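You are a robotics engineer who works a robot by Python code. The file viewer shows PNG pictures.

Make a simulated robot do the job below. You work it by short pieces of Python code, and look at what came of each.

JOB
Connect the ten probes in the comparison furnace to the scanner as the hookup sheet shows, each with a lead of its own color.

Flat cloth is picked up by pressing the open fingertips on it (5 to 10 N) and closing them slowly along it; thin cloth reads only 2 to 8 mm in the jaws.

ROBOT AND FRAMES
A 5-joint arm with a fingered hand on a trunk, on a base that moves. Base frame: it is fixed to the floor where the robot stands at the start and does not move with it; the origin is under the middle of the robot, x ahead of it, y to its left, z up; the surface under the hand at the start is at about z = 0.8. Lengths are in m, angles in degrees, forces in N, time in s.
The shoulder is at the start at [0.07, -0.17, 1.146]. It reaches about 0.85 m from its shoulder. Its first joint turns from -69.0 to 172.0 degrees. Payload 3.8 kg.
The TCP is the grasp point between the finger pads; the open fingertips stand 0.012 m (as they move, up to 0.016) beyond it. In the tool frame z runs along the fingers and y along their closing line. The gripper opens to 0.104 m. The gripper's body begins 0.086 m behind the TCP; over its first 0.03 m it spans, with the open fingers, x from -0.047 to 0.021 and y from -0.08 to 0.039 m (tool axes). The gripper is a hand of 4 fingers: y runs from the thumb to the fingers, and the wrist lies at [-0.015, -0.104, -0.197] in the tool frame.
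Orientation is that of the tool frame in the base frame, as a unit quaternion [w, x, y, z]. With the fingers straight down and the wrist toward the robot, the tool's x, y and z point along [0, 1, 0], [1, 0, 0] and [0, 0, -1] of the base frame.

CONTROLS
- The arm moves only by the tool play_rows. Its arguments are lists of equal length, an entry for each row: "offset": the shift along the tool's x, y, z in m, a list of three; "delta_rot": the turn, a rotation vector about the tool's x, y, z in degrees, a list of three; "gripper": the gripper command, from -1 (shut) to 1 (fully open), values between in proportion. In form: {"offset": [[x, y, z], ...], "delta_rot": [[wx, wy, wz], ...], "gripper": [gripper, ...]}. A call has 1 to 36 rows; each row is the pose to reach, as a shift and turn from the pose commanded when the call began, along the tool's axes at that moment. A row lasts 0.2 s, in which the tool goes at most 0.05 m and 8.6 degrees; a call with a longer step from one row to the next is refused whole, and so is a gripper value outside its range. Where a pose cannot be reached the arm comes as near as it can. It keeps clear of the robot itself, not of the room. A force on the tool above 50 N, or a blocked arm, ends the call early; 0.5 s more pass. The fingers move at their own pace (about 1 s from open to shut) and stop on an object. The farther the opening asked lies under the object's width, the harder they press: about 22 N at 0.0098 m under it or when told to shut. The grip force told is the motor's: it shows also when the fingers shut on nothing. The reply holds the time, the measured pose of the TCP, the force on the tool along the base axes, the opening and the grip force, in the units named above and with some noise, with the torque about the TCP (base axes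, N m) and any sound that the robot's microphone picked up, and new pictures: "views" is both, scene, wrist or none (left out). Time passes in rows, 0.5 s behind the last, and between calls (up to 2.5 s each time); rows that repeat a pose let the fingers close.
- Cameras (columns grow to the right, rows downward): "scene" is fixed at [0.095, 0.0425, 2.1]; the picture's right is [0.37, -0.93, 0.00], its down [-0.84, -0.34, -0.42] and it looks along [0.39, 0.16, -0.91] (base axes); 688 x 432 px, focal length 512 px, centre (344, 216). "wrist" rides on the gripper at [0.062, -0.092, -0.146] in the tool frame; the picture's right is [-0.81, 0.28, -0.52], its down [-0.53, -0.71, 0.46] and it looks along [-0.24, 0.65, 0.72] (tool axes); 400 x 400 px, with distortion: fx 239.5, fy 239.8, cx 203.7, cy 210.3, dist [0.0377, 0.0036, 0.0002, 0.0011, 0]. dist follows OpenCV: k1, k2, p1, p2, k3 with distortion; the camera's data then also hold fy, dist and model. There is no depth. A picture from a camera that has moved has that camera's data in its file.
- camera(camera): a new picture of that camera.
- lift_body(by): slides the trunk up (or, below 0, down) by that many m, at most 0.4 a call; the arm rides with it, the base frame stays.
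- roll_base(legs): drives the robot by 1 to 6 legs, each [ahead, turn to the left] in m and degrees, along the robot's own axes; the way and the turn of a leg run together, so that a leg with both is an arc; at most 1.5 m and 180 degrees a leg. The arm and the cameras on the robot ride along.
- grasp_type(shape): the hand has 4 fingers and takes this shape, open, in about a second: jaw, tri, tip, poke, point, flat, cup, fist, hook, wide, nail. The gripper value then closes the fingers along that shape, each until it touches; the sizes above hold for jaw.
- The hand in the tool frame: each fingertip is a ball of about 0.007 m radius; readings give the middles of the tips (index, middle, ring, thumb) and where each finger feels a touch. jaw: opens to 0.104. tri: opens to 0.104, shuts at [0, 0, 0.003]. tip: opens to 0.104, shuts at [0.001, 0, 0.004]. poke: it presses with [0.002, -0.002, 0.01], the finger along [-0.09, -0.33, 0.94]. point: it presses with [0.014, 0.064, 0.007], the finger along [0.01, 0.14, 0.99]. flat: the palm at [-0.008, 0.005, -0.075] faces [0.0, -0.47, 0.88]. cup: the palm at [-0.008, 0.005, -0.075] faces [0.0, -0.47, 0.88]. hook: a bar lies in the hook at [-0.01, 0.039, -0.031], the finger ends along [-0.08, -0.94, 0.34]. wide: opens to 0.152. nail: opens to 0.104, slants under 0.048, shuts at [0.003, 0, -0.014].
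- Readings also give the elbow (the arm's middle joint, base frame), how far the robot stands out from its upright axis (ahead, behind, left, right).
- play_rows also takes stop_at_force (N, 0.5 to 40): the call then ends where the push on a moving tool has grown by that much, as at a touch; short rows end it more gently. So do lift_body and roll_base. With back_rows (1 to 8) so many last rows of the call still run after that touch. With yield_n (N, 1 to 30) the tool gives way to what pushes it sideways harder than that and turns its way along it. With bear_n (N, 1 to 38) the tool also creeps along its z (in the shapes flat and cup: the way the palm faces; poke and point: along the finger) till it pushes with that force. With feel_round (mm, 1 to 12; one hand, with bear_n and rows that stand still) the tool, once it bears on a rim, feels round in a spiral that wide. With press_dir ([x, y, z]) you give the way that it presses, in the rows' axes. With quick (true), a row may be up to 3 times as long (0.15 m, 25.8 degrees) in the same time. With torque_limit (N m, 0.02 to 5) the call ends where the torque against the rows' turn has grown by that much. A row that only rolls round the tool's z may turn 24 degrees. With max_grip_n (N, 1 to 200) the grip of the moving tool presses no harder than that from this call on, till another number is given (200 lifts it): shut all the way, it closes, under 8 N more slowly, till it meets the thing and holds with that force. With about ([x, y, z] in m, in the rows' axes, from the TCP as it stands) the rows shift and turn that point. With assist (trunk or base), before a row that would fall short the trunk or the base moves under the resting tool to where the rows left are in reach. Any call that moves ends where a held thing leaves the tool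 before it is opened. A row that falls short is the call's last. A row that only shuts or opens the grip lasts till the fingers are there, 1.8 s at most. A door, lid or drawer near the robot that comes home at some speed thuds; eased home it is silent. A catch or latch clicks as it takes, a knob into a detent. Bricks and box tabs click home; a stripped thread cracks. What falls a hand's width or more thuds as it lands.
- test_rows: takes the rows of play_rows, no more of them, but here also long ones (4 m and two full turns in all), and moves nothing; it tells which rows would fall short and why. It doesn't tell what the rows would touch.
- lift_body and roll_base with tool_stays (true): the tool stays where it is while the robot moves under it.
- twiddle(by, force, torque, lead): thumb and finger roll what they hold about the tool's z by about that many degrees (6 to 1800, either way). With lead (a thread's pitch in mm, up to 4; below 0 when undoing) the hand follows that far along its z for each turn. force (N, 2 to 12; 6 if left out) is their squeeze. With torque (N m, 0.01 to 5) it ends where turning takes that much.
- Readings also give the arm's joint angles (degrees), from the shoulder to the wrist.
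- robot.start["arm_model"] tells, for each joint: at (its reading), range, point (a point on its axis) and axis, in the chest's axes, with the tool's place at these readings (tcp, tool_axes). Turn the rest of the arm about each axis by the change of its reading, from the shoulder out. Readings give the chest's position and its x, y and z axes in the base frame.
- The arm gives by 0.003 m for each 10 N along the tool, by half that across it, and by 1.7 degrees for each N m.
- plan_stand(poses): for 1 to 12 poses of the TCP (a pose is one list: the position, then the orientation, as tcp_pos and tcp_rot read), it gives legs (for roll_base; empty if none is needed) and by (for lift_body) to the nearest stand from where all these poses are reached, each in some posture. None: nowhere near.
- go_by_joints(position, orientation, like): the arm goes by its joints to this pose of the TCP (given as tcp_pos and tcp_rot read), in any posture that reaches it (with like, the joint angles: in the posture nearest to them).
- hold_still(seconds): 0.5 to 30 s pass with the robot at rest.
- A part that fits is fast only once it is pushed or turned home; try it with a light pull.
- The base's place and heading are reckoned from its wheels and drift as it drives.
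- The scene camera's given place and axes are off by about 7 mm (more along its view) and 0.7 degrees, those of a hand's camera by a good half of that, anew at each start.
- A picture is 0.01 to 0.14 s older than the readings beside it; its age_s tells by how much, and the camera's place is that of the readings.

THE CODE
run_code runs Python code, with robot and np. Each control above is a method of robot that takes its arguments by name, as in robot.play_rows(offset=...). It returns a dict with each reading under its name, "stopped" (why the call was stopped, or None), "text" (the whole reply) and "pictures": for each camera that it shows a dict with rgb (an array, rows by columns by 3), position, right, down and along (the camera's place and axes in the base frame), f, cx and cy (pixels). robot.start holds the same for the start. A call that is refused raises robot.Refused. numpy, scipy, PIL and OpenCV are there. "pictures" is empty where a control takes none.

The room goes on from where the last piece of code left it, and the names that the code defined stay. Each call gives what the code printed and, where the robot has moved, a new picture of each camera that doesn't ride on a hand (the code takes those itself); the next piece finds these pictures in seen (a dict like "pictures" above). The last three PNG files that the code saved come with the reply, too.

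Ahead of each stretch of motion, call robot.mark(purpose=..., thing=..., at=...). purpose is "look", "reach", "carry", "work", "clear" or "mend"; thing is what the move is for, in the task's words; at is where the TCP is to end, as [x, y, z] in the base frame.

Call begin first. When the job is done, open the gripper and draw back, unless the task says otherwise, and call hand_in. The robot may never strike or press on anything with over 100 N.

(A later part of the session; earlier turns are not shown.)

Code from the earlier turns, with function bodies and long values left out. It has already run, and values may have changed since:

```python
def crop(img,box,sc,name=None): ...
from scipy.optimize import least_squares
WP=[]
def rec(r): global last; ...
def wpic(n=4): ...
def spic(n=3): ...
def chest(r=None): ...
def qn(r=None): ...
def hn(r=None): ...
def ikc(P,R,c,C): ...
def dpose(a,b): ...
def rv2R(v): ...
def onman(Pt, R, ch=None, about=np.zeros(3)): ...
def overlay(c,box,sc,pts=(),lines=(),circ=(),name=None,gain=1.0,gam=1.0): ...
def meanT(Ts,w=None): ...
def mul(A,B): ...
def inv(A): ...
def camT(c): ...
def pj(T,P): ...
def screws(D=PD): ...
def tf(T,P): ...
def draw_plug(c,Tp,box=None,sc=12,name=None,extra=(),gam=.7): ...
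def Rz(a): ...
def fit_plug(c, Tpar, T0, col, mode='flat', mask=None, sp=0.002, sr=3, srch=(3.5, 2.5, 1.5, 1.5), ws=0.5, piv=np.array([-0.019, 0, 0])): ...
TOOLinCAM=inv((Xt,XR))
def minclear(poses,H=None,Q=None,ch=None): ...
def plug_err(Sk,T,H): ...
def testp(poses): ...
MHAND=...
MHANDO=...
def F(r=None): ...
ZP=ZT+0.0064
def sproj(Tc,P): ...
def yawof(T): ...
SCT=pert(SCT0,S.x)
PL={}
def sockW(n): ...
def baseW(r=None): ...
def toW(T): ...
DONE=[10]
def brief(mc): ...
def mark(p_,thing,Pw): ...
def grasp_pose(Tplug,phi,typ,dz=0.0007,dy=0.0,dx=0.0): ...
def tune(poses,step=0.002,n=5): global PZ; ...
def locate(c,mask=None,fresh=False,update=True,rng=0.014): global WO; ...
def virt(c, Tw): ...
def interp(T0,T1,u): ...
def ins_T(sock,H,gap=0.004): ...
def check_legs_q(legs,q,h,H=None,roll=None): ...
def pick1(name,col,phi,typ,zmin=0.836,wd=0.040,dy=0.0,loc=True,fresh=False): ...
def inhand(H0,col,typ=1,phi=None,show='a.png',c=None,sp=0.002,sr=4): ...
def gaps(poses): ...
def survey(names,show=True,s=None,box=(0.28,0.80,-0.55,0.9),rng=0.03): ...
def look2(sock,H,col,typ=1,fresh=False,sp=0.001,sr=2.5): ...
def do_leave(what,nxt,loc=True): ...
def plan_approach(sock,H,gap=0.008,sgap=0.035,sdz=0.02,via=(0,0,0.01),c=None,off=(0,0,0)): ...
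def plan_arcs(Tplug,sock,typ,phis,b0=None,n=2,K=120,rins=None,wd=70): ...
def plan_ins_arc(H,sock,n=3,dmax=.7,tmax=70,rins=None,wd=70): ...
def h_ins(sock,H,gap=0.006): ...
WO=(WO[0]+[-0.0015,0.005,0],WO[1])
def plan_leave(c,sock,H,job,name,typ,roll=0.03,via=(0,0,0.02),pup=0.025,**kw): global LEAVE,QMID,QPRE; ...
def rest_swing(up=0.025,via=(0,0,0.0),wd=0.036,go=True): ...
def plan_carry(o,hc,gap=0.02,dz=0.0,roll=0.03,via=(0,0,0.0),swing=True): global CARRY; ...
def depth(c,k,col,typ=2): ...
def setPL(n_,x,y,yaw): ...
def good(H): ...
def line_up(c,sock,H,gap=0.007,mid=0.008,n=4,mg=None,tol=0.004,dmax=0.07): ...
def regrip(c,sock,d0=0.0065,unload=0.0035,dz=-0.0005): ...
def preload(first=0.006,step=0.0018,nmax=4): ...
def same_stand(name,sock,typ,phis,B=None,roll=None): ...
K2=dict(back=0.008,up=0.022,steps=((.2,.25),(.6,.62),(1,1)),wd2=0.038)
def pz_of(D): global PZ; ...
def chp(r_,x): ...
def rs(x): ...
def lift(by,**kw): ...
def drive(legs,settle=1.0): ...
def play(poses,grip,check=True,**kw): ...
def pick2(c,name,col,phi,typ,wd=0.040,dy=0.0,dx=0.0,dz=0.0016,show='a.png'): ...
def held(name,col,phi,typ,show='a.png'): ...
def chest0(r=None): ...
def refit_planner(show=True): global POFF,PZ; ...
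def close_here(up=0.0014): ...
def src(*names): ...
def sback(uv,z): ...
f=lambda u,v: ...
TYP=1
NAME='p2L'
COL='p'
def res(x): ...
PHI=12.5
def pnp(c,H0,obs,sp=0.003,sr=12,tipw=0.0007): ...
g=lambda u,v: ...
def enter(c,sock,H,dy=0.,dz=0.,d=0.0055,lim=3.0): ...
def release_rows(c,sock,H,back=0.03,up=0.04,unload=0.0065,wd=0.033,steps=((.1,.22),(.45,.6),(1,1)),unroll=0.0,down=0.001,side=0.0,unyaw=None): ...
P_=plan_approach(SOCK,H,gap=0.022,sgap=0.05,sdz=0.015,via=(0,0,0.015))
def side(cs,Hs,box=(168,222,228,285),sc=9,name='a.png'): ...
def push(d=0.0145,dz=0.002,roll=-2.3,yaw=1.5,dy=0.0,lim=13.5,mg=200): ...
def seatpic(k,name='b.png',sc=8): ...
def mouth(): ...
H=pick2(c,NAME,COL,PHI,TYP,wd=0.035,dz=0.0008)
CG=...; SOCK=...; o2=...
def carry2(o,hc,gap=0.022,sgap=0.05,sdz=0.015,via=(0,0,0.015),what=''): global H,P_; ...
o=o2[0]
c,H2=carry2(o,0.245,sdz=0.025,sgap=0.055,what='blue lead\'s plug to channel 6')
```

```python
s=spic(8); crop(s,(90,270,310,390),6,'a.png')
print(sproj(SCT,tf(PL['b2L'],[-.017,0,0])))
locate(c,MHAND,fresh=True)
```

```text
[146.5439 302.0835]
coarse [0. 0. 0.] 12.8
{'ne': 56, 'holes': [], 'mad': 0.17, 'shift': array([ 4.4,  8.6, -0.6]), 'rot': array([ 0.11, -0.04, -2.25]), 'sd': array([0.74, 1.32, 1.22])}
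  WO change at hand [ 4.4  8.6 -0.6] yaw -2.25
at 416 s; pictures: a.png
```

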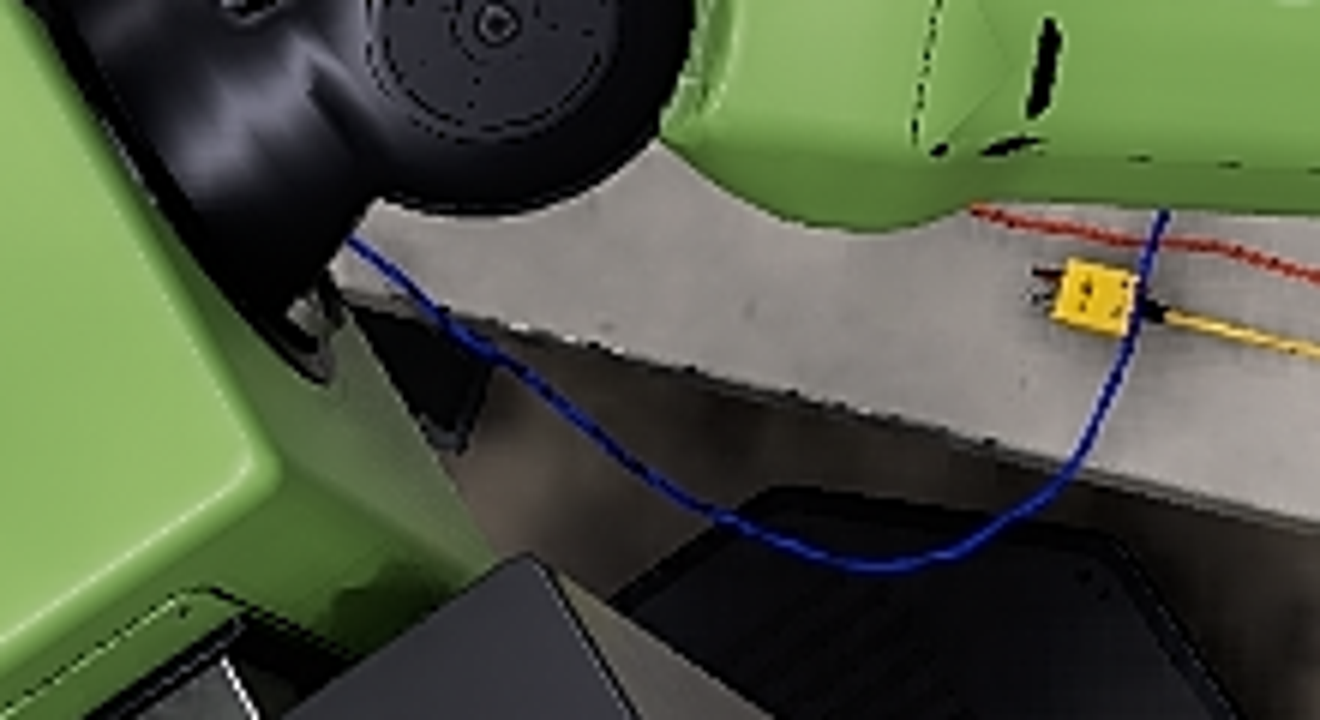

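```python
def showplugs(c,ks,box,sc,name='a.png'):
    pts=[]
    for k in ks: pts+=list(pj(c['Tw'],tf(sockW(k),screws())))+list(pj(c['Tw'],tf(sockW(k),[[x,y,.00635] for x in(0,-.034) for y in(.0127,-.0127)])))
    overlay(c,box,sc,pts=pts,name=name,gam=.7)
showplugs(c,(4,5,8,9,10),(130,0,330,120),6)
print(baseW()); hi=h_ins(SOCK,H); P_=plan_approach(SOCK,H,gap=0.022,sgap=0.055,sdz=0.025,via=(0,0,0.015))
```

```text
[ 0.1055  0.4215 48.2204]
ins [0.11, 0.42, 48.22] h0.227 M12 q[-45, 66, 83, 10, 15] Dx2.2 Sl3.2
rows 29 [-54.  49.  85. -97. -29.] [-43.  63. 121.   9.  95.] end rot [-0.58  1.08  0.59] {'table': (0.035, 0, 23), 'scan': (0.02, 13, 25), 'plugs': (0.014, 1, 27)} gaps [8, 8, 7, 6, 6, 11, 14]
  path [[0.509, 0.15, 0.892], [0.546, 0.177, 0.893], [0.586, 0.208, 0.891], [0.628, 0.24, 0.881], [0.671, 0.274, 0.868], [0.702, 0.278, 0.851], [0.702, 0.273, 0.854]] would fall short: row 24, 28, 29 (row 24: the arm can't take that pose from this posture; short by 0.007 m and 6.0 degrees; no clear posture reaches the last pose from here; with assist the robot looks for a place from which the rows are in reach)
at 416 s; pictures: scene, a.png
```

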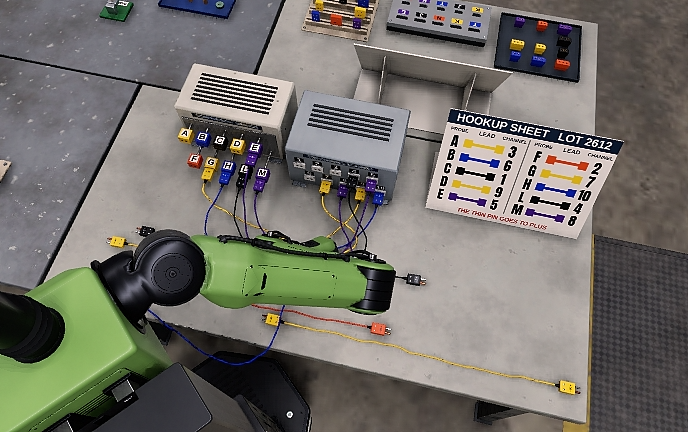

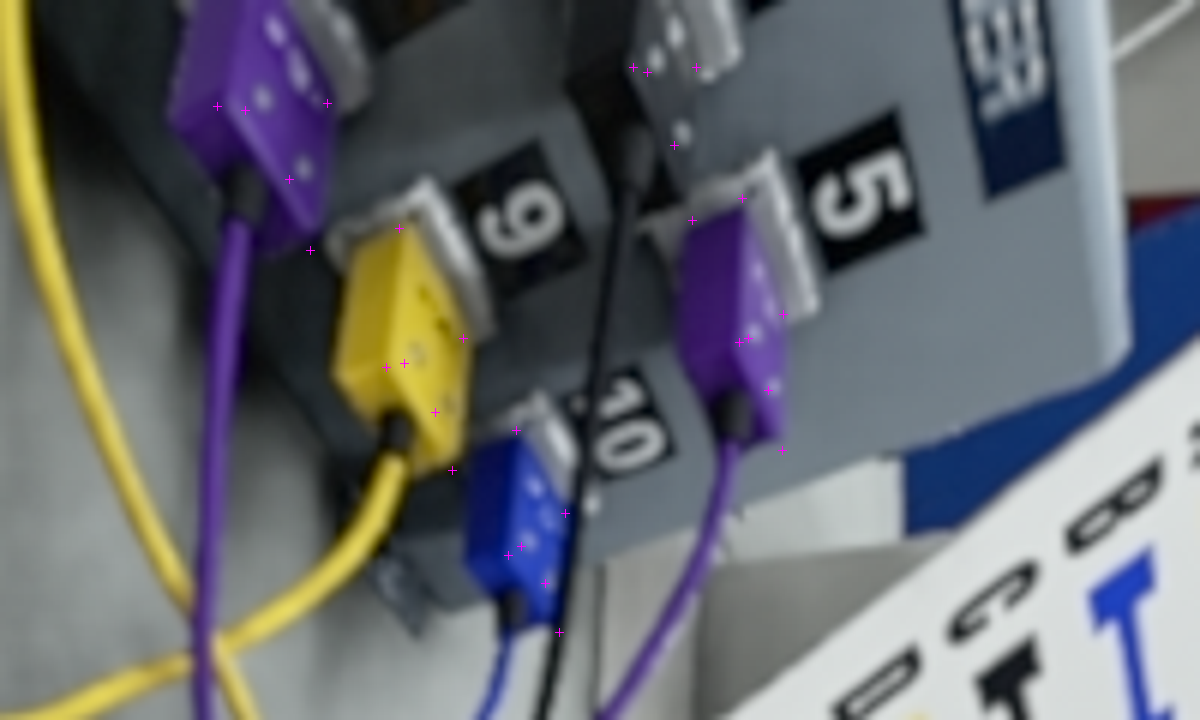

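```python
g=lambda u,v:np.array([130,0])+np.array([u,v])/6-.5
ob={8:[(263,98),(303,168)],9:[(417,354),(449,405)],5:[(756,336),(773,388)],4:[(655,60),(681,133)],10:[(531,541),(549,582)]}
Bo=np.array([0.0908,0.3968,50.4728]); Bn=baseW()
def setbase(Bt):
    global WO
    Bn=baseW(); Ry=Rz(Bt[2]-Bn[2]); t=np.r_[Bt[:2],0]-Ry@np.r_[Bn[:2],0]; WO=mul((t,Ry),WO)
setbase(Bo); print(baseW()); Tc0=mul(WO,camT(c))
def mkc(x):
    R=rv2R(np.radians([x[4],x[5],x[2]])); Ry=Rz(x[2]); p=np.r_[Bo[:2],0]; return p+Ry@(Tc0[0]-p)+[x[0],x[1],x[3]],R@Tc0[1]
def res(x):
    T=mkc(x); e=[(pj(T,tf(sockW(k),screws()))-np.array([g(*p_) for p_ in v])).ravel()/.4 for k,v in ob.items()]
    return np.r_[np.concatenate(e),x/[.01,.01,.8,.0015,.3,.3]]
S=least_squares(res,np.zeros(6),x_scale=[1e-3,1e-3,.1,1e-3,.1,.1],loss='soft_l1'); print(S.x,S.fun.round(1),np.sqrt(np.diag(np.linalg.inv(S.jac.T@S.jac))))
setbase(Bo+S.x[:3]); print(baseW()); c['Tw']=mkc(S.x); showplugs(c,(4,5,8,9,10),(130,0,330,120),6)
```

```text
[ 0.0908  0.3968 50.4728]
[-0.0026  0.002   0.032   0.0002  0.2538 -0.057 ] [-0.2 -0.5  0.5 -0.5 -0.5  0.1 -1.2 -0.1 -0.7 -1.2  0.3 -0.8  0.3  1.   0.6  1.3 -0.6  1.1  1.6 -0.  -0.3  0.2  0.   0.1  0.8 -0.2] [0.0026 0.0042 0.3772 0.0011 0.2104 0.2176]
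[ 0.0882  0.3988 50.5048]
at 416 s; pictures: a.png
```

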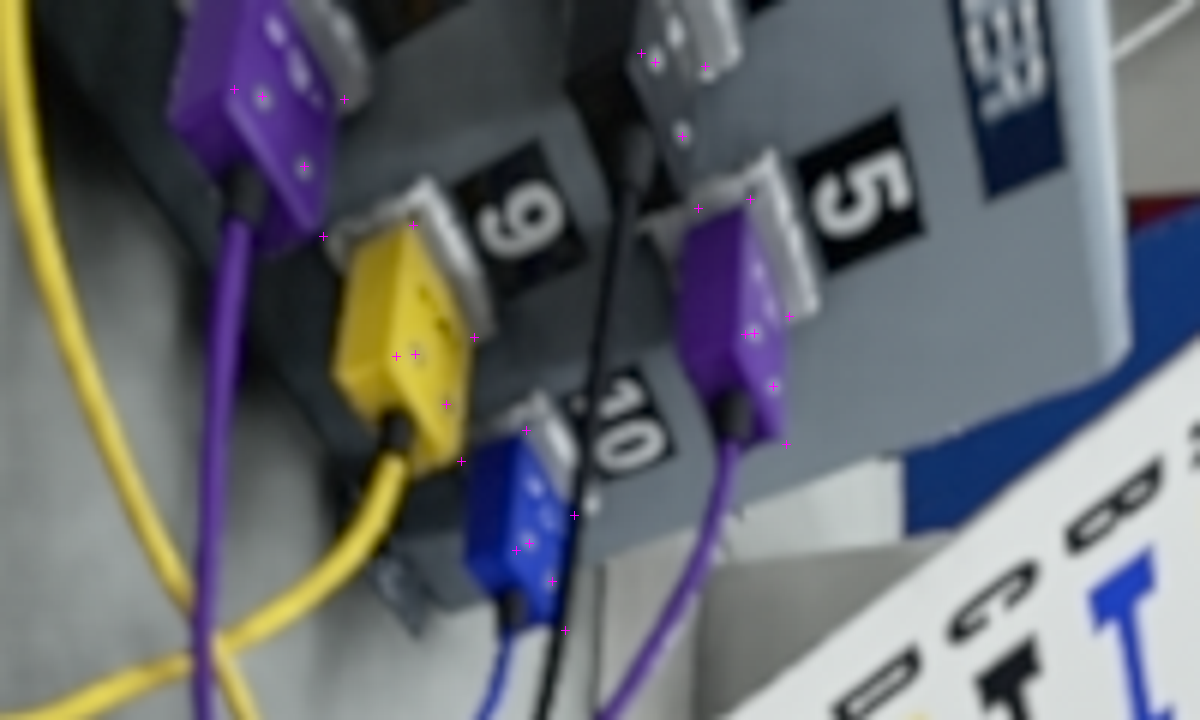

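```python
H=meanT([H,H2]); hi=h_ins(SOCK,H); P_=plan_approach(SOCK,H,gap=0.02,sgap=0.045,sdz=0.006,via=(0,0,0.01),off=(0,0,-0.018))
if not testp(P_).startswith('every'): tune(P_)
print(testp(P_),gaps(P_),brief(minclear(P_,H)))
```

```text
ins [0.09, 0.4, 50.5] h0.223 M12 q[-44, 66, 82, 10, 17] Dx2.3 Sl3.2
rows 24 [-60.  50.  87. -96.  21.] [-50.  84. 120.   7.  95.] end rot [-3.51  4.59  2.26] {'table': (0.034, 0, 11), 'scan': (0.02, 13, 23), 'plugs': (0.012, 1, 23)} gaps [8, 6, 4, 4, 7, 12, 14, 14]
  path [[0.504, 0.143, 0.872], [0.544, 0.166, 0.862], [0.583, 0.197, 0.854], [0.617, 0.228, 0.85], [0.651, 0.253, 0.854], [0.686, 0.272, 0.868], [0.704, 0.272, 0.857]] would fall short: row 13, 18, 19, 20, 23, 24 (row 13: the arm can't take that pose from this posture; short by 0.008 m and 3.0 degrees; no clear posture reaches the last pose from here; with assist the robot looks for a place from which the rows are in reach)
  planner ok for [0.002, 0.004]
every row is in reach [6, 5, 4, 6, 9, 14, 15] {'table': (0.052, 0, 11), 'scan': (0.02, 13, 23), 'plugs': (0.022, 1, 23)}
at 416 s; pictures: scene
```

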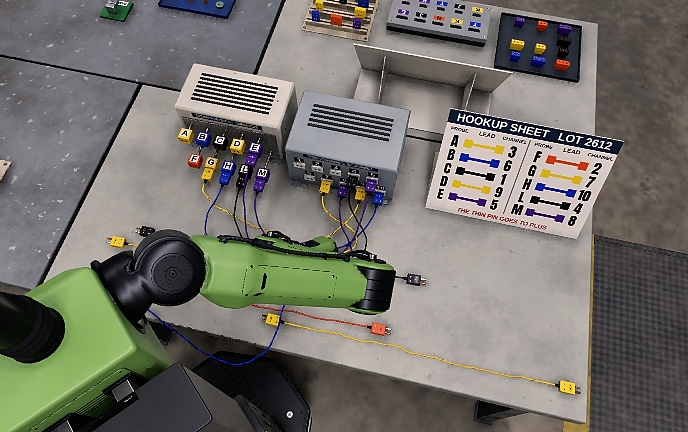

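```python
P_=plan_approach(SOCK,H,gap=0.02,sgap=0.045,sdz=0.018,via=(0,0,0.015))
if not testp(P_).startswith('every'): tune(P_)
Qs=np.array([ikc(*T,*chest())[0] for T in P_]); print(testp(P_),gaps(P_),Qs.min(0).round(0),Qs.max(0).round(0))
if testp(P_).startswith('every') and Qs[:,1].max()<78 and Qs[:,4].min()>0 and max(gaps(P_))<27:
    r=play(P_,-1); print('grip',r['finger_force'])
    c,H2=look2(SOCK,H,COL,TYP,fresh=True); side([CG,c],[H,H]); crop(c['rgb'],(0,0,400,400),2,'b.png')
```

```text
rows 23 [-60.  50.  83. -96.  12.] [-44.  77. 121.   8.  96.] end rot [-0.07  0.13  0.06] {'table': (0.042, 0, 22), 'scan': (0.02, 13, 21), 'plugs': (0.013, 1, 21)} gaps [6, 5, 3, 5, 10, 15, 16]
  path [[0.504, 0.143, 0.891], [0.542, 0.165, 0.889], [0.576, 0.196, 0.882], [0.613, 0.228, 0.873], [0.654, 0.257, 0.87], [0.699, 0.271, 0.87], [0.703, 0.273, 0.854]] every row is in reach
every row is in reach [6, 5, 4, 3, 5, 9, 13, 15, 15] [-60.  50.  83. -96.  12.] [-44.  77. 121.   8.  96.]
t420.6 w0.0214 F [-0.1 -1.8  0.2] q [-44.  62.  83.   8.  12.] h0.244
   at [0.7007 0.2747 0.8535] gap16 err [-2.5  1.8 -0.3]
grip 18.6
coarse [-2. -1.  0.] 14.6
{'ne': 127, 'holes': ['2+', '2-'], 'mad': 0.2, 'shift': array([ 1.6,  0.2, -0.6]), 'rot': array([-0.13,  0.17, -0.17]), 'sd': array([0.24, 0.07, 0.18])}
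  WO change at hand [-0.4 -0.8 -0.6] yaw -0.17
in-hand offset [ 1.8 -0.5 -0.2] rot [ 3.43 -1.85  0.19] {'n': 37, 'ns': 2, 'rms': 0.35} tips in plug frame [[-24.4, 17.5, 4.5], [-25.7, -15.7, 6.7]]
old H pins [-21.1   2.    0.2] rot [0.01 0.31 0.02]
new H pins [-20.4   1.2   1.2] rot [ 2.41 -1.64 -0.71]
square at end [ 3.39 -7.53 -3.48] h [np.float64(0.203)] now 0.244
at 421 s; pictures: scene, a.png, b.png
```

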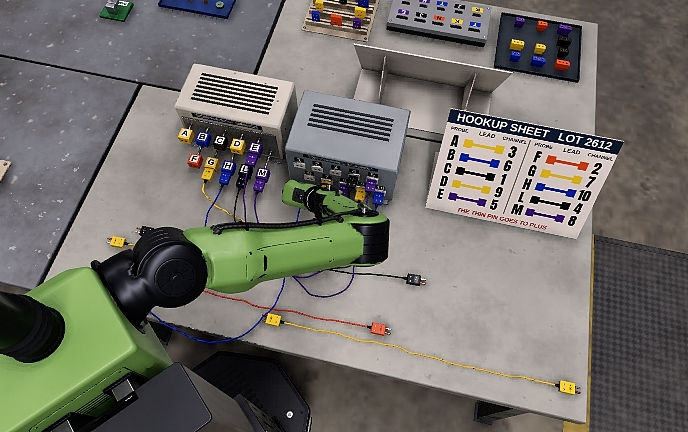

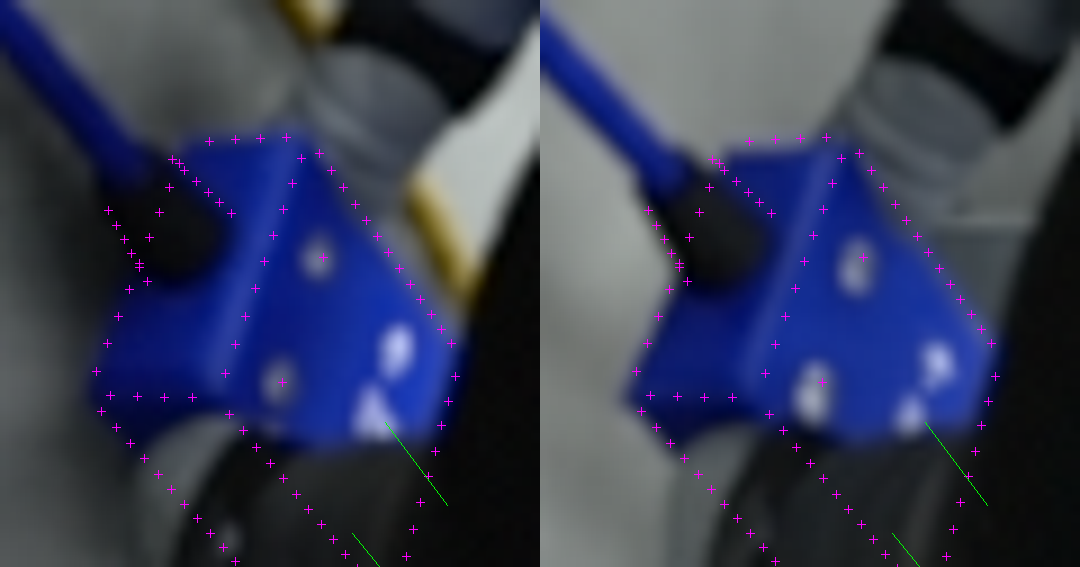

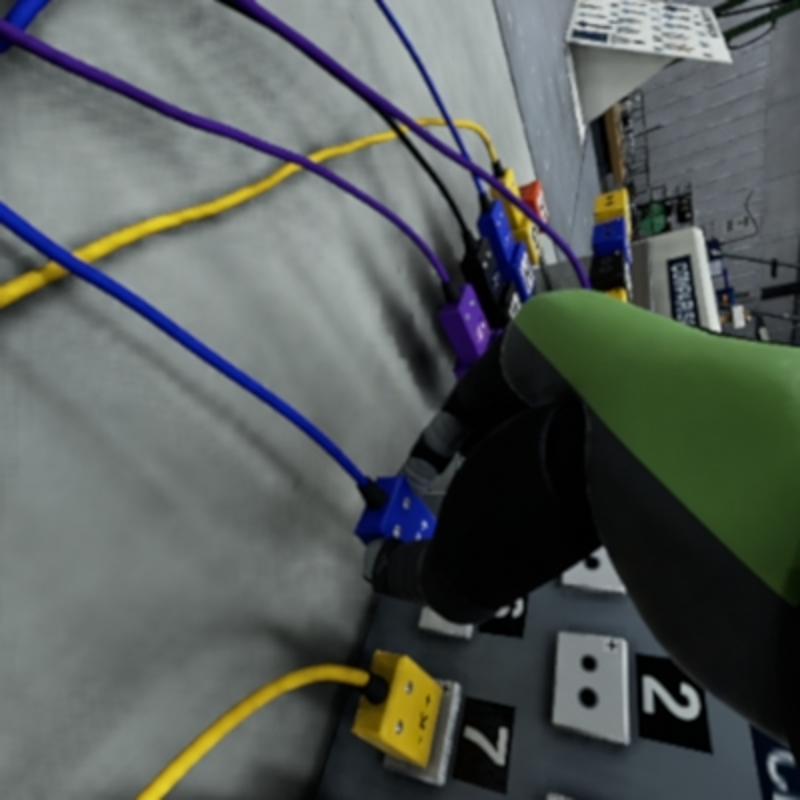

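```python
pv=np.array([-.024,0,.003]); Hm=interp(H,H2,0.3); H=(tf(H2,pv)-Hm[1]@pv,Hm[1])
r=line_up(c,SOCK,H,gap=0.005,mid=0.006,n=4)
c,H2=look2(SOCK,H,COL,TYP); side([WP[-2],c],[H,H],name='b.png')
```

```text
h 0.221 by -0.023 {'table': (0.046, 0, 0), 'scan': (0.005, 12, 3), 'plugs': (0.014, 1, 0)} end {'table': (0.043, 12), 'scan': (0.005, 12), 'plugs': (0.009, 1)} gaps [15, 16, 16, 16, 16] rot [-0.    4.66 -0.  ] q [-48.  71.  84.  10.  24.]
t421.8 w0.0214 F [-0.6  0.8  0.1] q [-48.  72.  84.  10.  24.] h0.244
   at [0.7189 0.2728 0.8811] gap16 err [-0.2  2.5  1.2]
t422.6 w0.0214 F [0.2 0.7 0.6] q [-48.  72.  84.  10.  24.] h0.221
   at [0.72   0.2728 0.8561] gap20 err [ 1.1 -0.  -2. ]
grip 18.5
{'ne': 155, 'holes': ['2+', '2-', 'D+', 'D-'], 'mad': 0.27, 'shift': array([ 0.6, -0.1,  0.5]), 'rot': array([-0.08,  0.01,  0.05]), 'sd': array([0.24, 0.07, 0.13])}
  WO change at hand [ 0.6 -0.1  0.5] yaw 0.05
in-hand offset [ 2.  -0.3 -0.3] rot [ 3.15 -1.72  0.9 ] {'n': 37, 'ns': 2, 'rms': 0.25} tips in plug frame [[-24.4, 17.4, 4.6], [-25.3, -15.7, 7.2]]
old H pins [-2.6 -1.1  0.6] rot [-0.21  4.48  0.02]
new H pins [-2.3 -0.8  1.4] rot [1.21 3.25 0.17]
square at end [ 1.47 -2.37 -0.91] h [np.float64(0.205)] now 0.221
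at 423 s; pictures: scene, a.png, b.png
```

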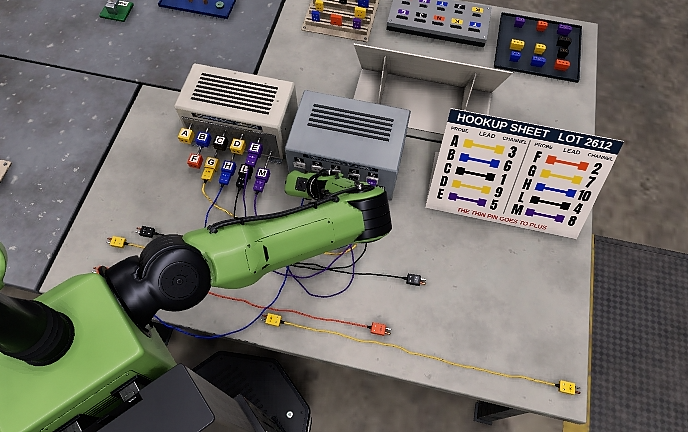

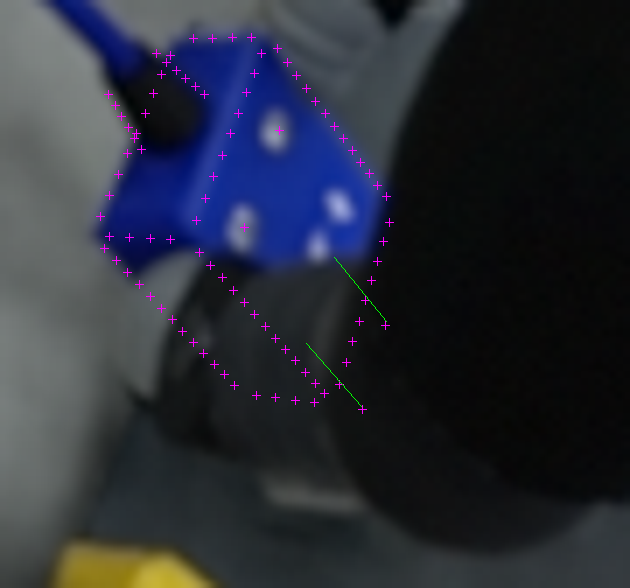

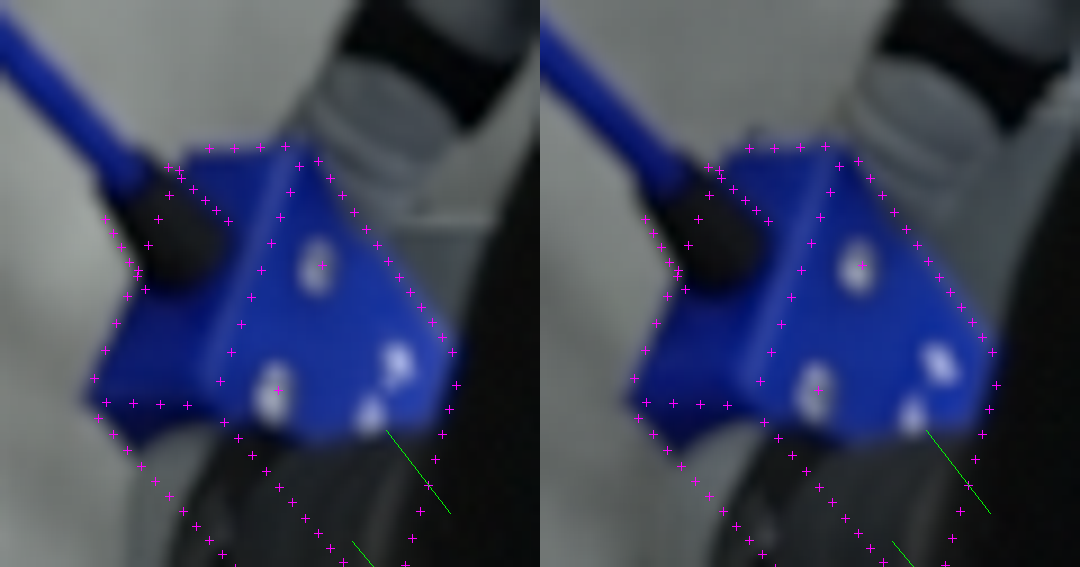

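```python
H=meanT([H,H2]); mark('work','blue lead\'s plug into channel 6',ins_T(SOCK,H,-0.015)[0])
def go_in(c,dy0=0.,dz0=0.,**kw):
    r=enter(c,SOCK,H,dy=dy0,dz=dz0,d=0.006,lim=3.5)
    c=wpic(4); locate(c,MHAND); e=plug_err(sockW(SOCK),mul(c['Tw'],TOOLinCAM),H); print('pins',(e[0]*1e3).round(1),e[1])
    if r['stopped'] or -F()[0]>3.5 or e[0][0]<0.003: side([WP[-2],c],[H,H],name='b.png'); return c,False
    r=push(**kw); mouth(); c=seatpic(SOCK); depth(c,SOCK,COL,TYP); return c,'heard' in r
c,ok=go_in(c,dz0=0.0003,d=0.0185,dz=0.0003,roll=-3.5,yaw=1.5,dy=-0.003,lim=16); print(ok)
```

```text
t423.9 w0.0214 F [-2.5  1.   0.3] q [-46.  68.  83.   8.  19.] h0.221
   at [0.7247 0.2733 0.8539] gap16 err [-4.2  2.1  1.1]
cmd pins [ 5.5 -0.5  1.3]
{'ne': 161, 'holes': ['2+', '2-', 'D+'], 'mad': 0.27, 'shift': array([-0.3, -0. ,  0.5]), 'rot': array([-0.08,  0.23,  0.01]), 'sd': array([0.25, 0.07, 0.12])}
  WO change at hand [-0.3 -0.   0.5] yaw 0.01
pins [3.7 0.  1.2] [ 0.16  0.29 -0.11]
gaps 16
t426.1 w0.0229 F [-10.6   1.8  -0.5] q [-43.  66.  83.   4.  10.] h0.221 HEARD snap
   at [0.7398 0.2727 0.8529] gap17 err [-6.1  4.8 -0.7]
   grip 22.2 torque [0.1  0.06 0.04] [0.0015, 0.017, 0.0028] [0.0027, -0.017, 0.0028]
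   on plug F [10.6 -1.6  0.5] M [-0.08  0.05  0.  ]
{'ne': 146, 'holes': ['2+', '2-'], 'mad': 0.23, 'shift': array([-0.6,  0.6,  0.2]), 'rot': array([-0.11,  0.1 , -0.06]), 'sd': array([0.21, 0.07, 0.08])}
  WO change at hand [-0.6  0.6  0.2] yaw -0.06
tool-based pins [18.3  0.5  5. ] [-2.97 -5.87  1.13]
depth in 6 15.5 mm rms 0.29 n 40
True
at 426 s; pictures: scene, b.png
```

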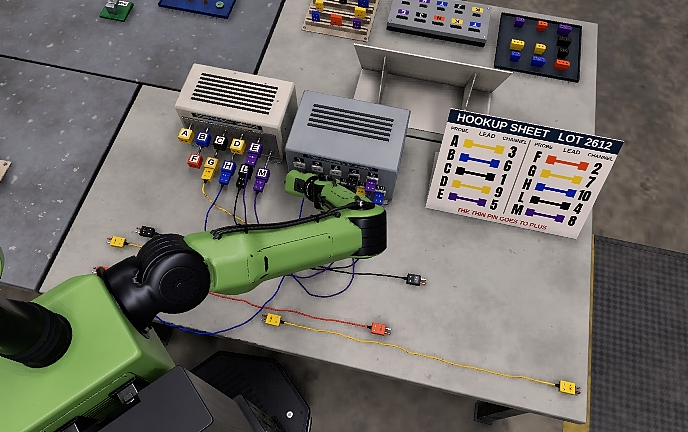

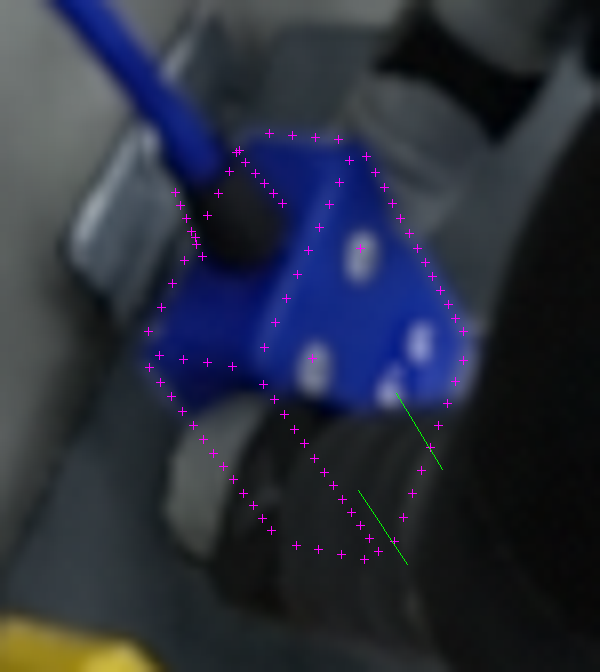

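```python
DONE.append(6); survey({'k2R':None,'rR':None,'y3R':None,'y3L':None},box=(0.15,0.80,-0.55,0.9))
print(last['stands out'])
out=plan_arcs(PL['k2R'],1,2,[28,32,35],K=80)
```

```text
k2R score 0.31 [ 0.552 -0.062] yaw -88
rR score 0.59 [0.404 0.003] yaw -88
y3R score 0.63 [ 0.368 -0.468] yaw -92
y3L score 0.58 [0.368 0.268] yaw 88
[0.348, 0.272, 0.31, 0.609]
0 c96 phi28 [[0.0, 25.39], [-0.34, -8.23]] [-0.02, 0.08, 67.5] h0.206 M23 q[-53, 57, 106, -77, 96] Dx1.3 Sl-1.7 
      arc [0.24, -6.0] detour 0.00 s0.00 [0.08, 0.29, 61.5] h0.299 M21 q[-43, 64, 89, -3, 23] Dx1.4 Sl2.3
1 c96 phi28 [[-0.22, 6.97], [0.0, -17.31]] [-0.04, 0.23, 40.0] h0.171 M22 q[-34, 58, 103, -68, 63] Dx0.7 Sl-1.4 
      arc [0.18, 16.5] detour 0.00 s1.00 [0.08, 0.36, 56.5] h0.296 M24 q[-45, 66, 85, 4, 22] Dx1.9 Sl3.1
2 c85 phi32 [[-0.1, -26.0]] [0.01, 0.34, 24.34] h0.136 M17 q[-29, 60, 106, -65, 48] Dx0.6 Sl-1.3 
      arc [0.08, 28.5] detour 0.01 s0.00 [0.07, 0.39, 52.84] h0.287 M24 q[-43, 66, 85, 5, 17] Dx2.1 Sl2.9
3 c88 phi32 [[-0.06, -31.0]] [0.04, 0.37, 19.34] h0.128 M15 q[-29, 60, 109, -64, 44] Dx0.7 Sl-1.2 
      arc [0.04, 33.0] detour 0.03 s0.00 [0.07, 0.39, 52.34] h0.282 M23 q[-43, 67, 86, 5, 18] Dx2.2 Sl3.0
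4 c84 phi35 [[-0.07, -31.0]] [0.03, 0.36, 19.34] h0.105 M16 q[-26, 60, 111, -69, 41] Dx0.4 Sl-1.4 
      arc [0.06, 30.0] detour 0.00 s1.00 [0.08, 0.39, 49.34] h0.271 M19 q[-41, 67, 90, 1, 14] Dx2.1 Sl2.9
5 c84 phi35 [[-0.15, -21.0]] [-0.03, 0.3, 29.34] h0.123 M20 q[-27, 60, 106, -71, 47] Dx0.3 Sl-1.6 
      arc [0.14, 22.5] detour 0.01 s1.00 [0.08, 0.4, 51.84] h0.297 M23 q[-40, 62, 85, 4, 10] Dx1.8 Sl2.2
at 426 s; pictures: a.png
```

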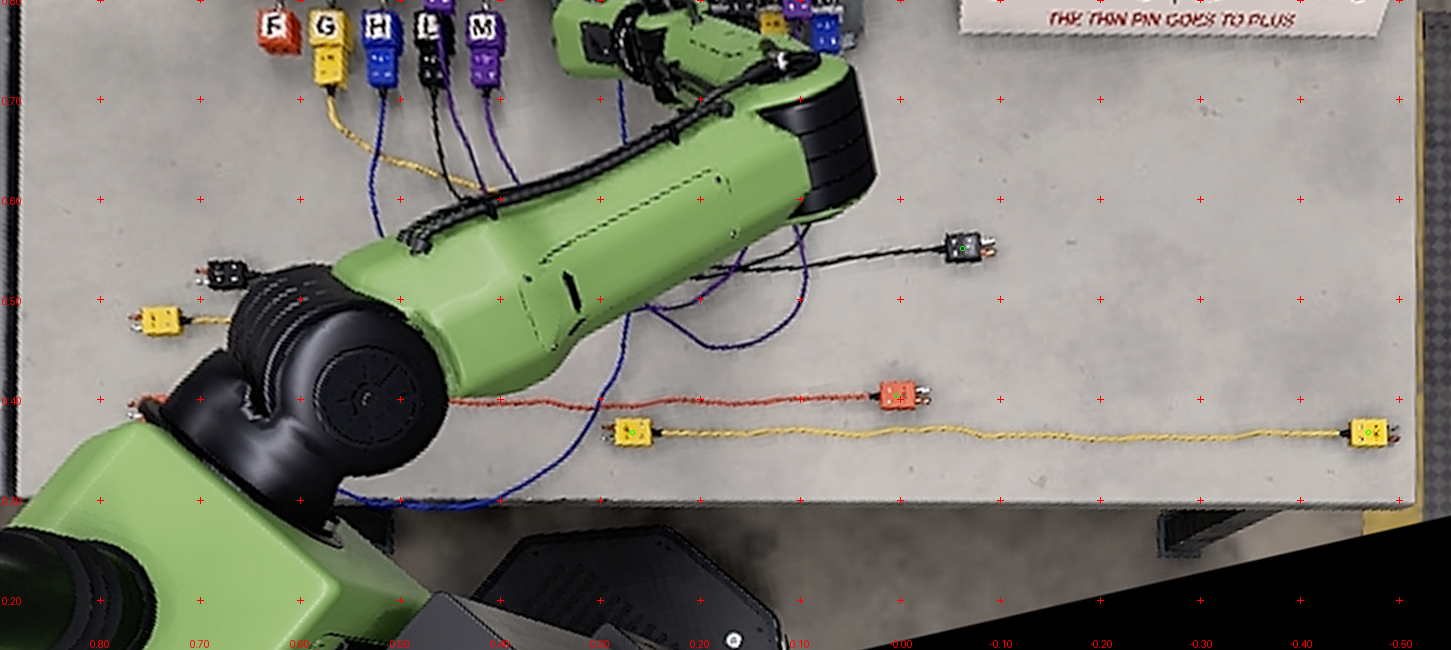

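```python
plan_leave(c,6,H,out[2],'k2R',2,unload=0.007,unroll=3.5,down=0.0005,side=0.001,via=(-0.02,0,0.015),wd=0.032,**K2)
print('QPRE',QPRE.round(0),'QMID',QMID.round(0))
```

```text
pre: h0.142 turn [-1.02 -1.69  0.16] q [-32.  64. 108. -65.  53.] clear {'table': (0.028, 1)}
safe q [-33.  63. 119. -64.  51.] target [-32.  64. 108. -65.  53.]
legs [[-0.1, -26.0]] end [ 0.0092  0.34   24.341 ] hand [[0.7, 0.35, 0.94], [0.64, 0.18, 0.94], [0.54, 0.03, 0.94]] leg dist 0.478 max bx 0.088 clear {'scan': (0.03, 5), 'plugs': (0.049, 2)}
release clear {'table': (0.043, 0, 0), 'scan': (0.007, 5, 0), 'plugs': (-0.005, 0, 0)} 
swing 12 [-53.  63.  87. -64.  31.] [-33.  80. 119.   6.  51.] {'scan': (0.014, 5, 0), 'probeL': (0.056, 2, 2), 'plugs': (0.013, 0, 0)}
  path [[0.73, 0.269, 0.877], [0.727, 0.275, 0.877], [0.705, 0.312, 0.895], [0.696, 0.335, 0.924], [0.696, 0.351, 0.94], [0.695, 0.357, 0.943]]
17 every row is in reach
gaps [14, 14, 15, 11, 5, 0, 0, 1, 2, 2]
QPRE [-32.  64. 108. -65.  53.] QMID [-33.  63. 119. -64.  51.]
at 426 s; pictures: scene
```

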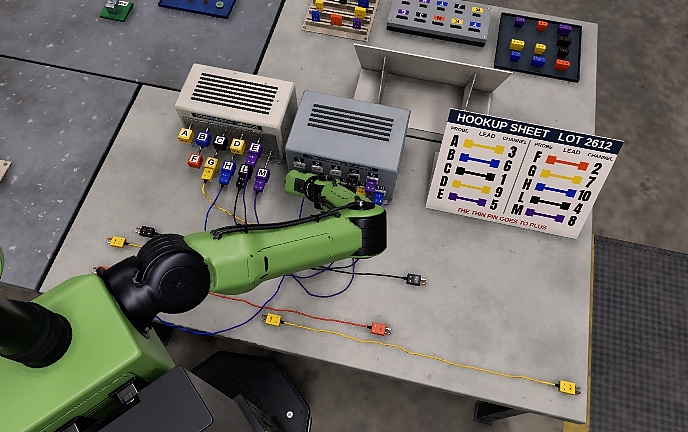

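```python
c=do_leave('blue lead\'s plug in channel 6','black lead\'s right plug',loc=False)
if c is not None:
    r=rest_swing(wd=0.038)
    if r is not None and not r['stopped']: c=pick1(NAME,COL,PHI,TYP,wd=0.038,loc=False)
```

```text
t428.2 w0.0341 F [-0.4 -0.4 -0.5] q [-53.  80.  85.  10.  30.] h0.221
   at [0.73   0.2721 0.8755] gap19 err [ 0.4  3.6 -1.8]
  planner ok for [0.002]
t432.0 w0.0387 F [-0.6  0.6  0.2] q [-33.  63. 119. -64.  51.] h0.221
   at [0.694  0.3574 0.9414] gap1 err [-0.9  0.5 -1.9]
t434.4 w0.0387 F [0.  0.3 0.3] q [-35.  66. 120. -64.  55.] h0.222
   at [0.547  0.0375 0.943 ] gap10
  base [ 0.0133  0.3398 24.741 ] roll 0.0210 pitch 0.0118 poff [ 1. -2. -1.]
pre: h0.146 turn [-0.88 -1.63  0.23] q [-34.  65. 106. -62.  55.] clear {'table': (0.028, 1)}
rows 5 q0 [-36.  67. 120. -64.  57.] q1 [-34.  65. 106. -62.  55.] qmin [-36.  65. 106. -64.  55.] qmax [-34.  67. 119. -62.  57.] clear {}
  path [[0.547, 0.025, 0.942], [0.55, 0.005, 0.935], [0.554, -0.025, 0.925], [0.557, -0.045, 0.918], [0.558, -0.055, 0.915], [0.558, -0.055, 0.915]]
   every row is in reach
gaps [9, 9, 8, 8, 7, 7]
t436.7 w0.0387 F [-0.8  0.6 -0.1] q [-33.  64. 106. -62.  54.] h0.222
   at [ 0.5563 -0.0516  0.9109] gap3 err [-1.7  3.5 -4.2]
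h exact [(np.float64(0.139), array([-32.4,  61.7, 103.4, -59.7,  52.3]))] by -0.076
t437.9 w0.0387 F [-0.7 -0.5  0.2] q [-33.  64. 105. -62.  53.] h0.146
   at [ 0.557  -0.0524  0.835 ] gap3 err [ 0.8 -0.8 -0.2]
k2R score 0.55 mid [ 0.5501 -0.0595  0.8064] yaw -77.6 moved [-1.9  3.   0. ] {'n': 36, 'ns': 2, 'rms': 0.68}
to go [ -8.9   0.1 -19.7] [ 1.02  0.79 10.19] off-square [ 0.39  2.46 -0.62] M13 {'table': (0.007, 0)}
at 438 s; pictures: scene, b.png, a.png
```

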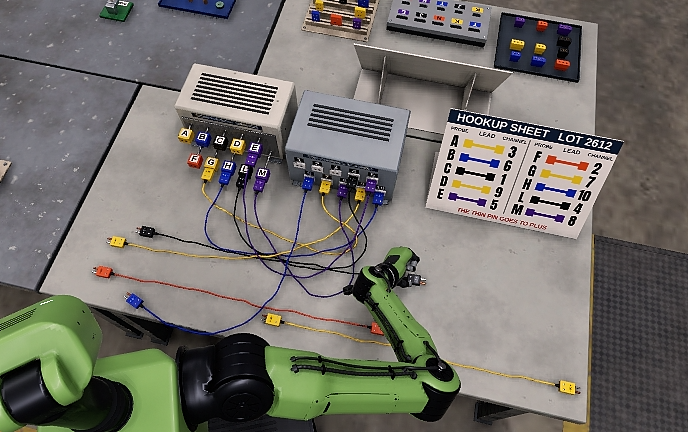

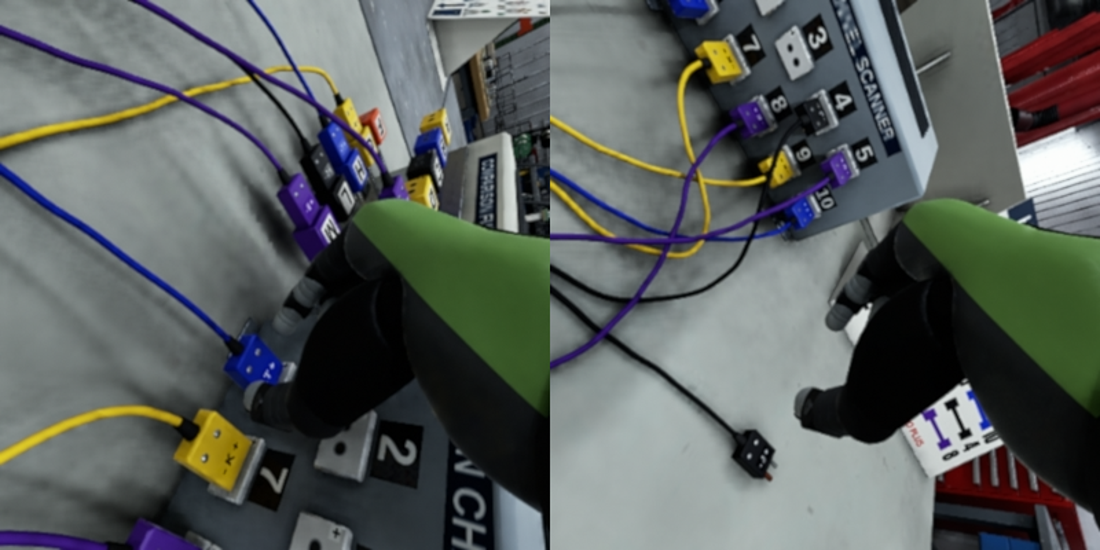

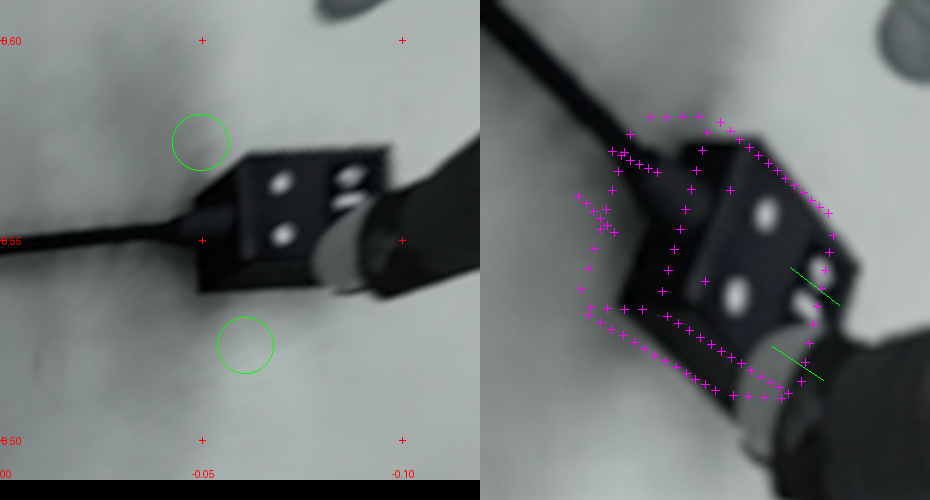

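```python
def refit_flat(c,name,x,y,yaw,mask=None):
    R=Rz(yaw); T0=(np.array([x,y,ZP])+R@[.017,0,0],R); T,info=fit_plug(c,inv(c['Tw']),T0,name[0],'flat',MHANDO if mask is None else mask,srch=(2.5,2,1.5,1.5)); PL[name]=T
    print(name,'mid',tf(T,[-.017,0,0]),'yaw %.1f'%yawof(T),{k:info[k] for k in('n','ns','rms')}); draw_plug(c,mul(inv(c['Tw']),T),sc=7,name='a.png')
    Tg=toW(grasp_pose(T,PHI,TYP,dz=0.001)); Tn=mul(c['Tw'],TOOLinCAM); T1=onman(*virt(c,Tg)); print('to go',(dpose(Tg,Tn)[0]*1e3).round(1),dpose(Tg,Tn)[1],'off-square',dpose(T1,virt(c,Tg))[1])
refit_flat(c,'k2R',0.5505,-0.066,-87.5)
```

```text
k2R mid [ 0.5516 -0.0675  0.8064] yaw -86.7 {'n': 43, 'ns': 2, 'rms': 0.13}
to go [ -6.1  -7.7 -19.7] [1.08 0.71 1.11] off-square [ 0.25  0.52 -0.09]
at 438 s; pictures: a.png
```

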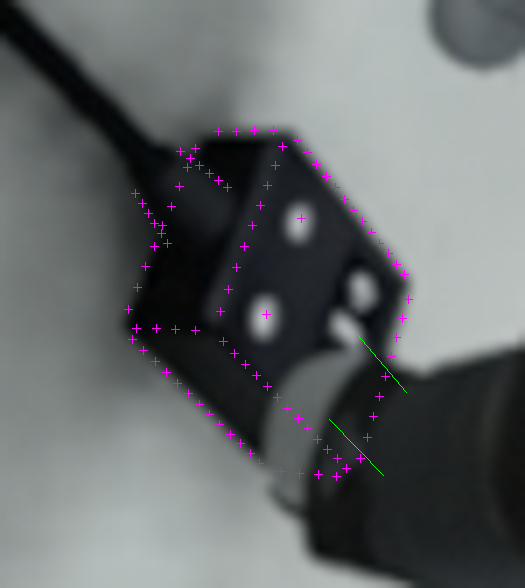

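```python
H=pick2(c,NAME,COL,PHI,TYP,wd=0.038,dz=0.0010)
if H is not None:
    print(good(H)); CG=WP[-1]; SOCK=1; o2=plan_ins_arc(H,SOCK); print((tf(inv(H),np.array(last['fingertips'])[[0,3]])*1e3).round(1))
```

```text
t441.4 w0.0236 F [-0.1  0.3  0. ] q [-33.  62. 101. -56.  52.] h0.146
   at [ 0.5518 -0.0602  0.8156] gap7 err [ 0.5  2.  -3.9]
grip 18.5
{'n': 26, 'ns': 2, 'rms': 0.4} tool z 0.8151 in-hand offset [-0.8 -0.2 -0.6] rot [ 0.45 -0.31 -0.89]
True
0 c60 arc [ 0.09 28.  ] detour 0.01 s1.00 [0.08, 0.4, 52.74] h0.295 M24 q[-44, 65, 85, 6, 16] Dx2.0 Sl2.9
1 c73 arc [ 0.05 29.  ] detour 0.00 s0.00 [0.05, 0.37, 53.74] h0.267 M24 q[-43, 71, 85, 5, 22] Dx2.7 Sl3.8
2 c88 arc [ 0.04 33.  ] detour 0.05 s0.00 [0.04, 0.37, 57.74] h0.295 M29 q[-42, 66, 78, 9, 19] Dx2.2 Sl2.8
[[-23.8  18.1   5.6]
 [-23.6 -16.4   7.9]]
at 441 s; pictures: scene, a.png
```

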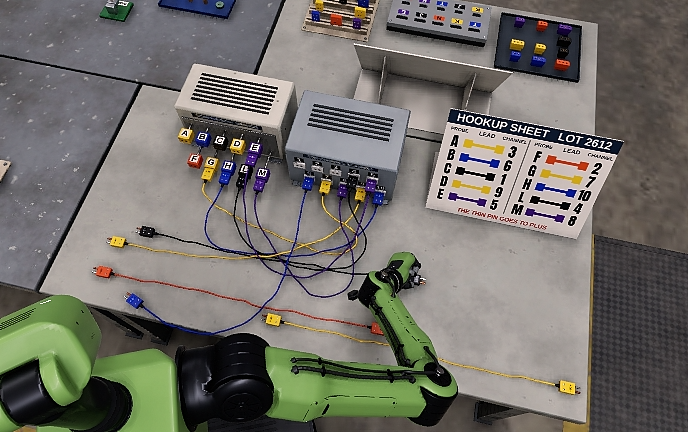

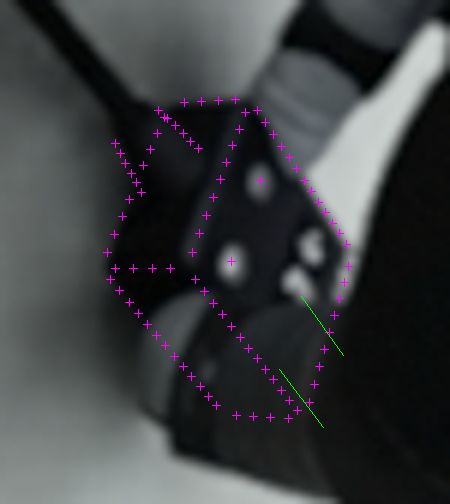

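```python
o=o2[0]; mark('carry','black lead\'s plug to channel 1',ins_T(SOCK,H,0.007)[0])
r=lift(0.298-hn()); print('grip',r['finger_force'])
c=wpic(6); H2=inhand(H,COL,TYP,c=c,sp=0.001,sr=2.5,show=None); side([CG,c],[H,H])
plan_carry(o,0.298,gap=0.02,dz=0.0,roll=0.022,via=(0,0,0.0))
```

```text
t443.6 w0.0236 F [ 0.1  0.5 -0.3] q [-34.  62. 102. -57.  53.] h0.298
   at [ 0.554  -0.0604  0.9672] gap9 err [ 2.2 -0.2 -0.4]
grip 17.4
in-hand offset [ 0.2  0.4 -1. ] rot [ 0.1  -1.39 -0.46] {'n': 31, 'ns': 2, 'rms': 0.38} tips in plug frame [[-24.5, 17.5, 6.3], [-24.6, -17.0, 8.3]]
stage q [-51.  73.  88.   6.  23.] plug [-0.02 -0.   -0.  ] [-4.41  4.85  2.38]
safe q [-51.  73.  89.   9.  19.] target [-51.  73.  88.   6.  23.]
legs [[0.09, 28.0]] end [ 0.0828  0.3955 52.741 ] hand [[0.51, -0.03, 0.94], [0.63, 0.13, 0.94], [0.7, 0.31, 0.94]] leg dist 0.484 max bx 0.083 clear {'scan': (0.028, 13), 'plugs': (0.033, 13)}
rows 13 q0 [-35.  64. 103. -57.  54.] q1 [-51.  73.  89.   9.  19.] qmin [-51.  64.  89. -56.  19.] qmax [-36.  73. 103.   9.  53.] clear {}
  path [[0.551, -0.062, 0.971], [0.549, -0.057, 0.964], [0.545, -0.05, 0.956], [0.54, -0.043, 0.948], [0.534, -0.036, 0.941], [0.526, -0.029, 0.936], [0.52, -0.025, 0.936], [0.52, -0.025, 0.936]]
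   every row is in reach
h ins 0.281 gaps [10, 13, 16, 16, 17, 19, 19, 19]
at 444 s; pictures: scene, a.png
```

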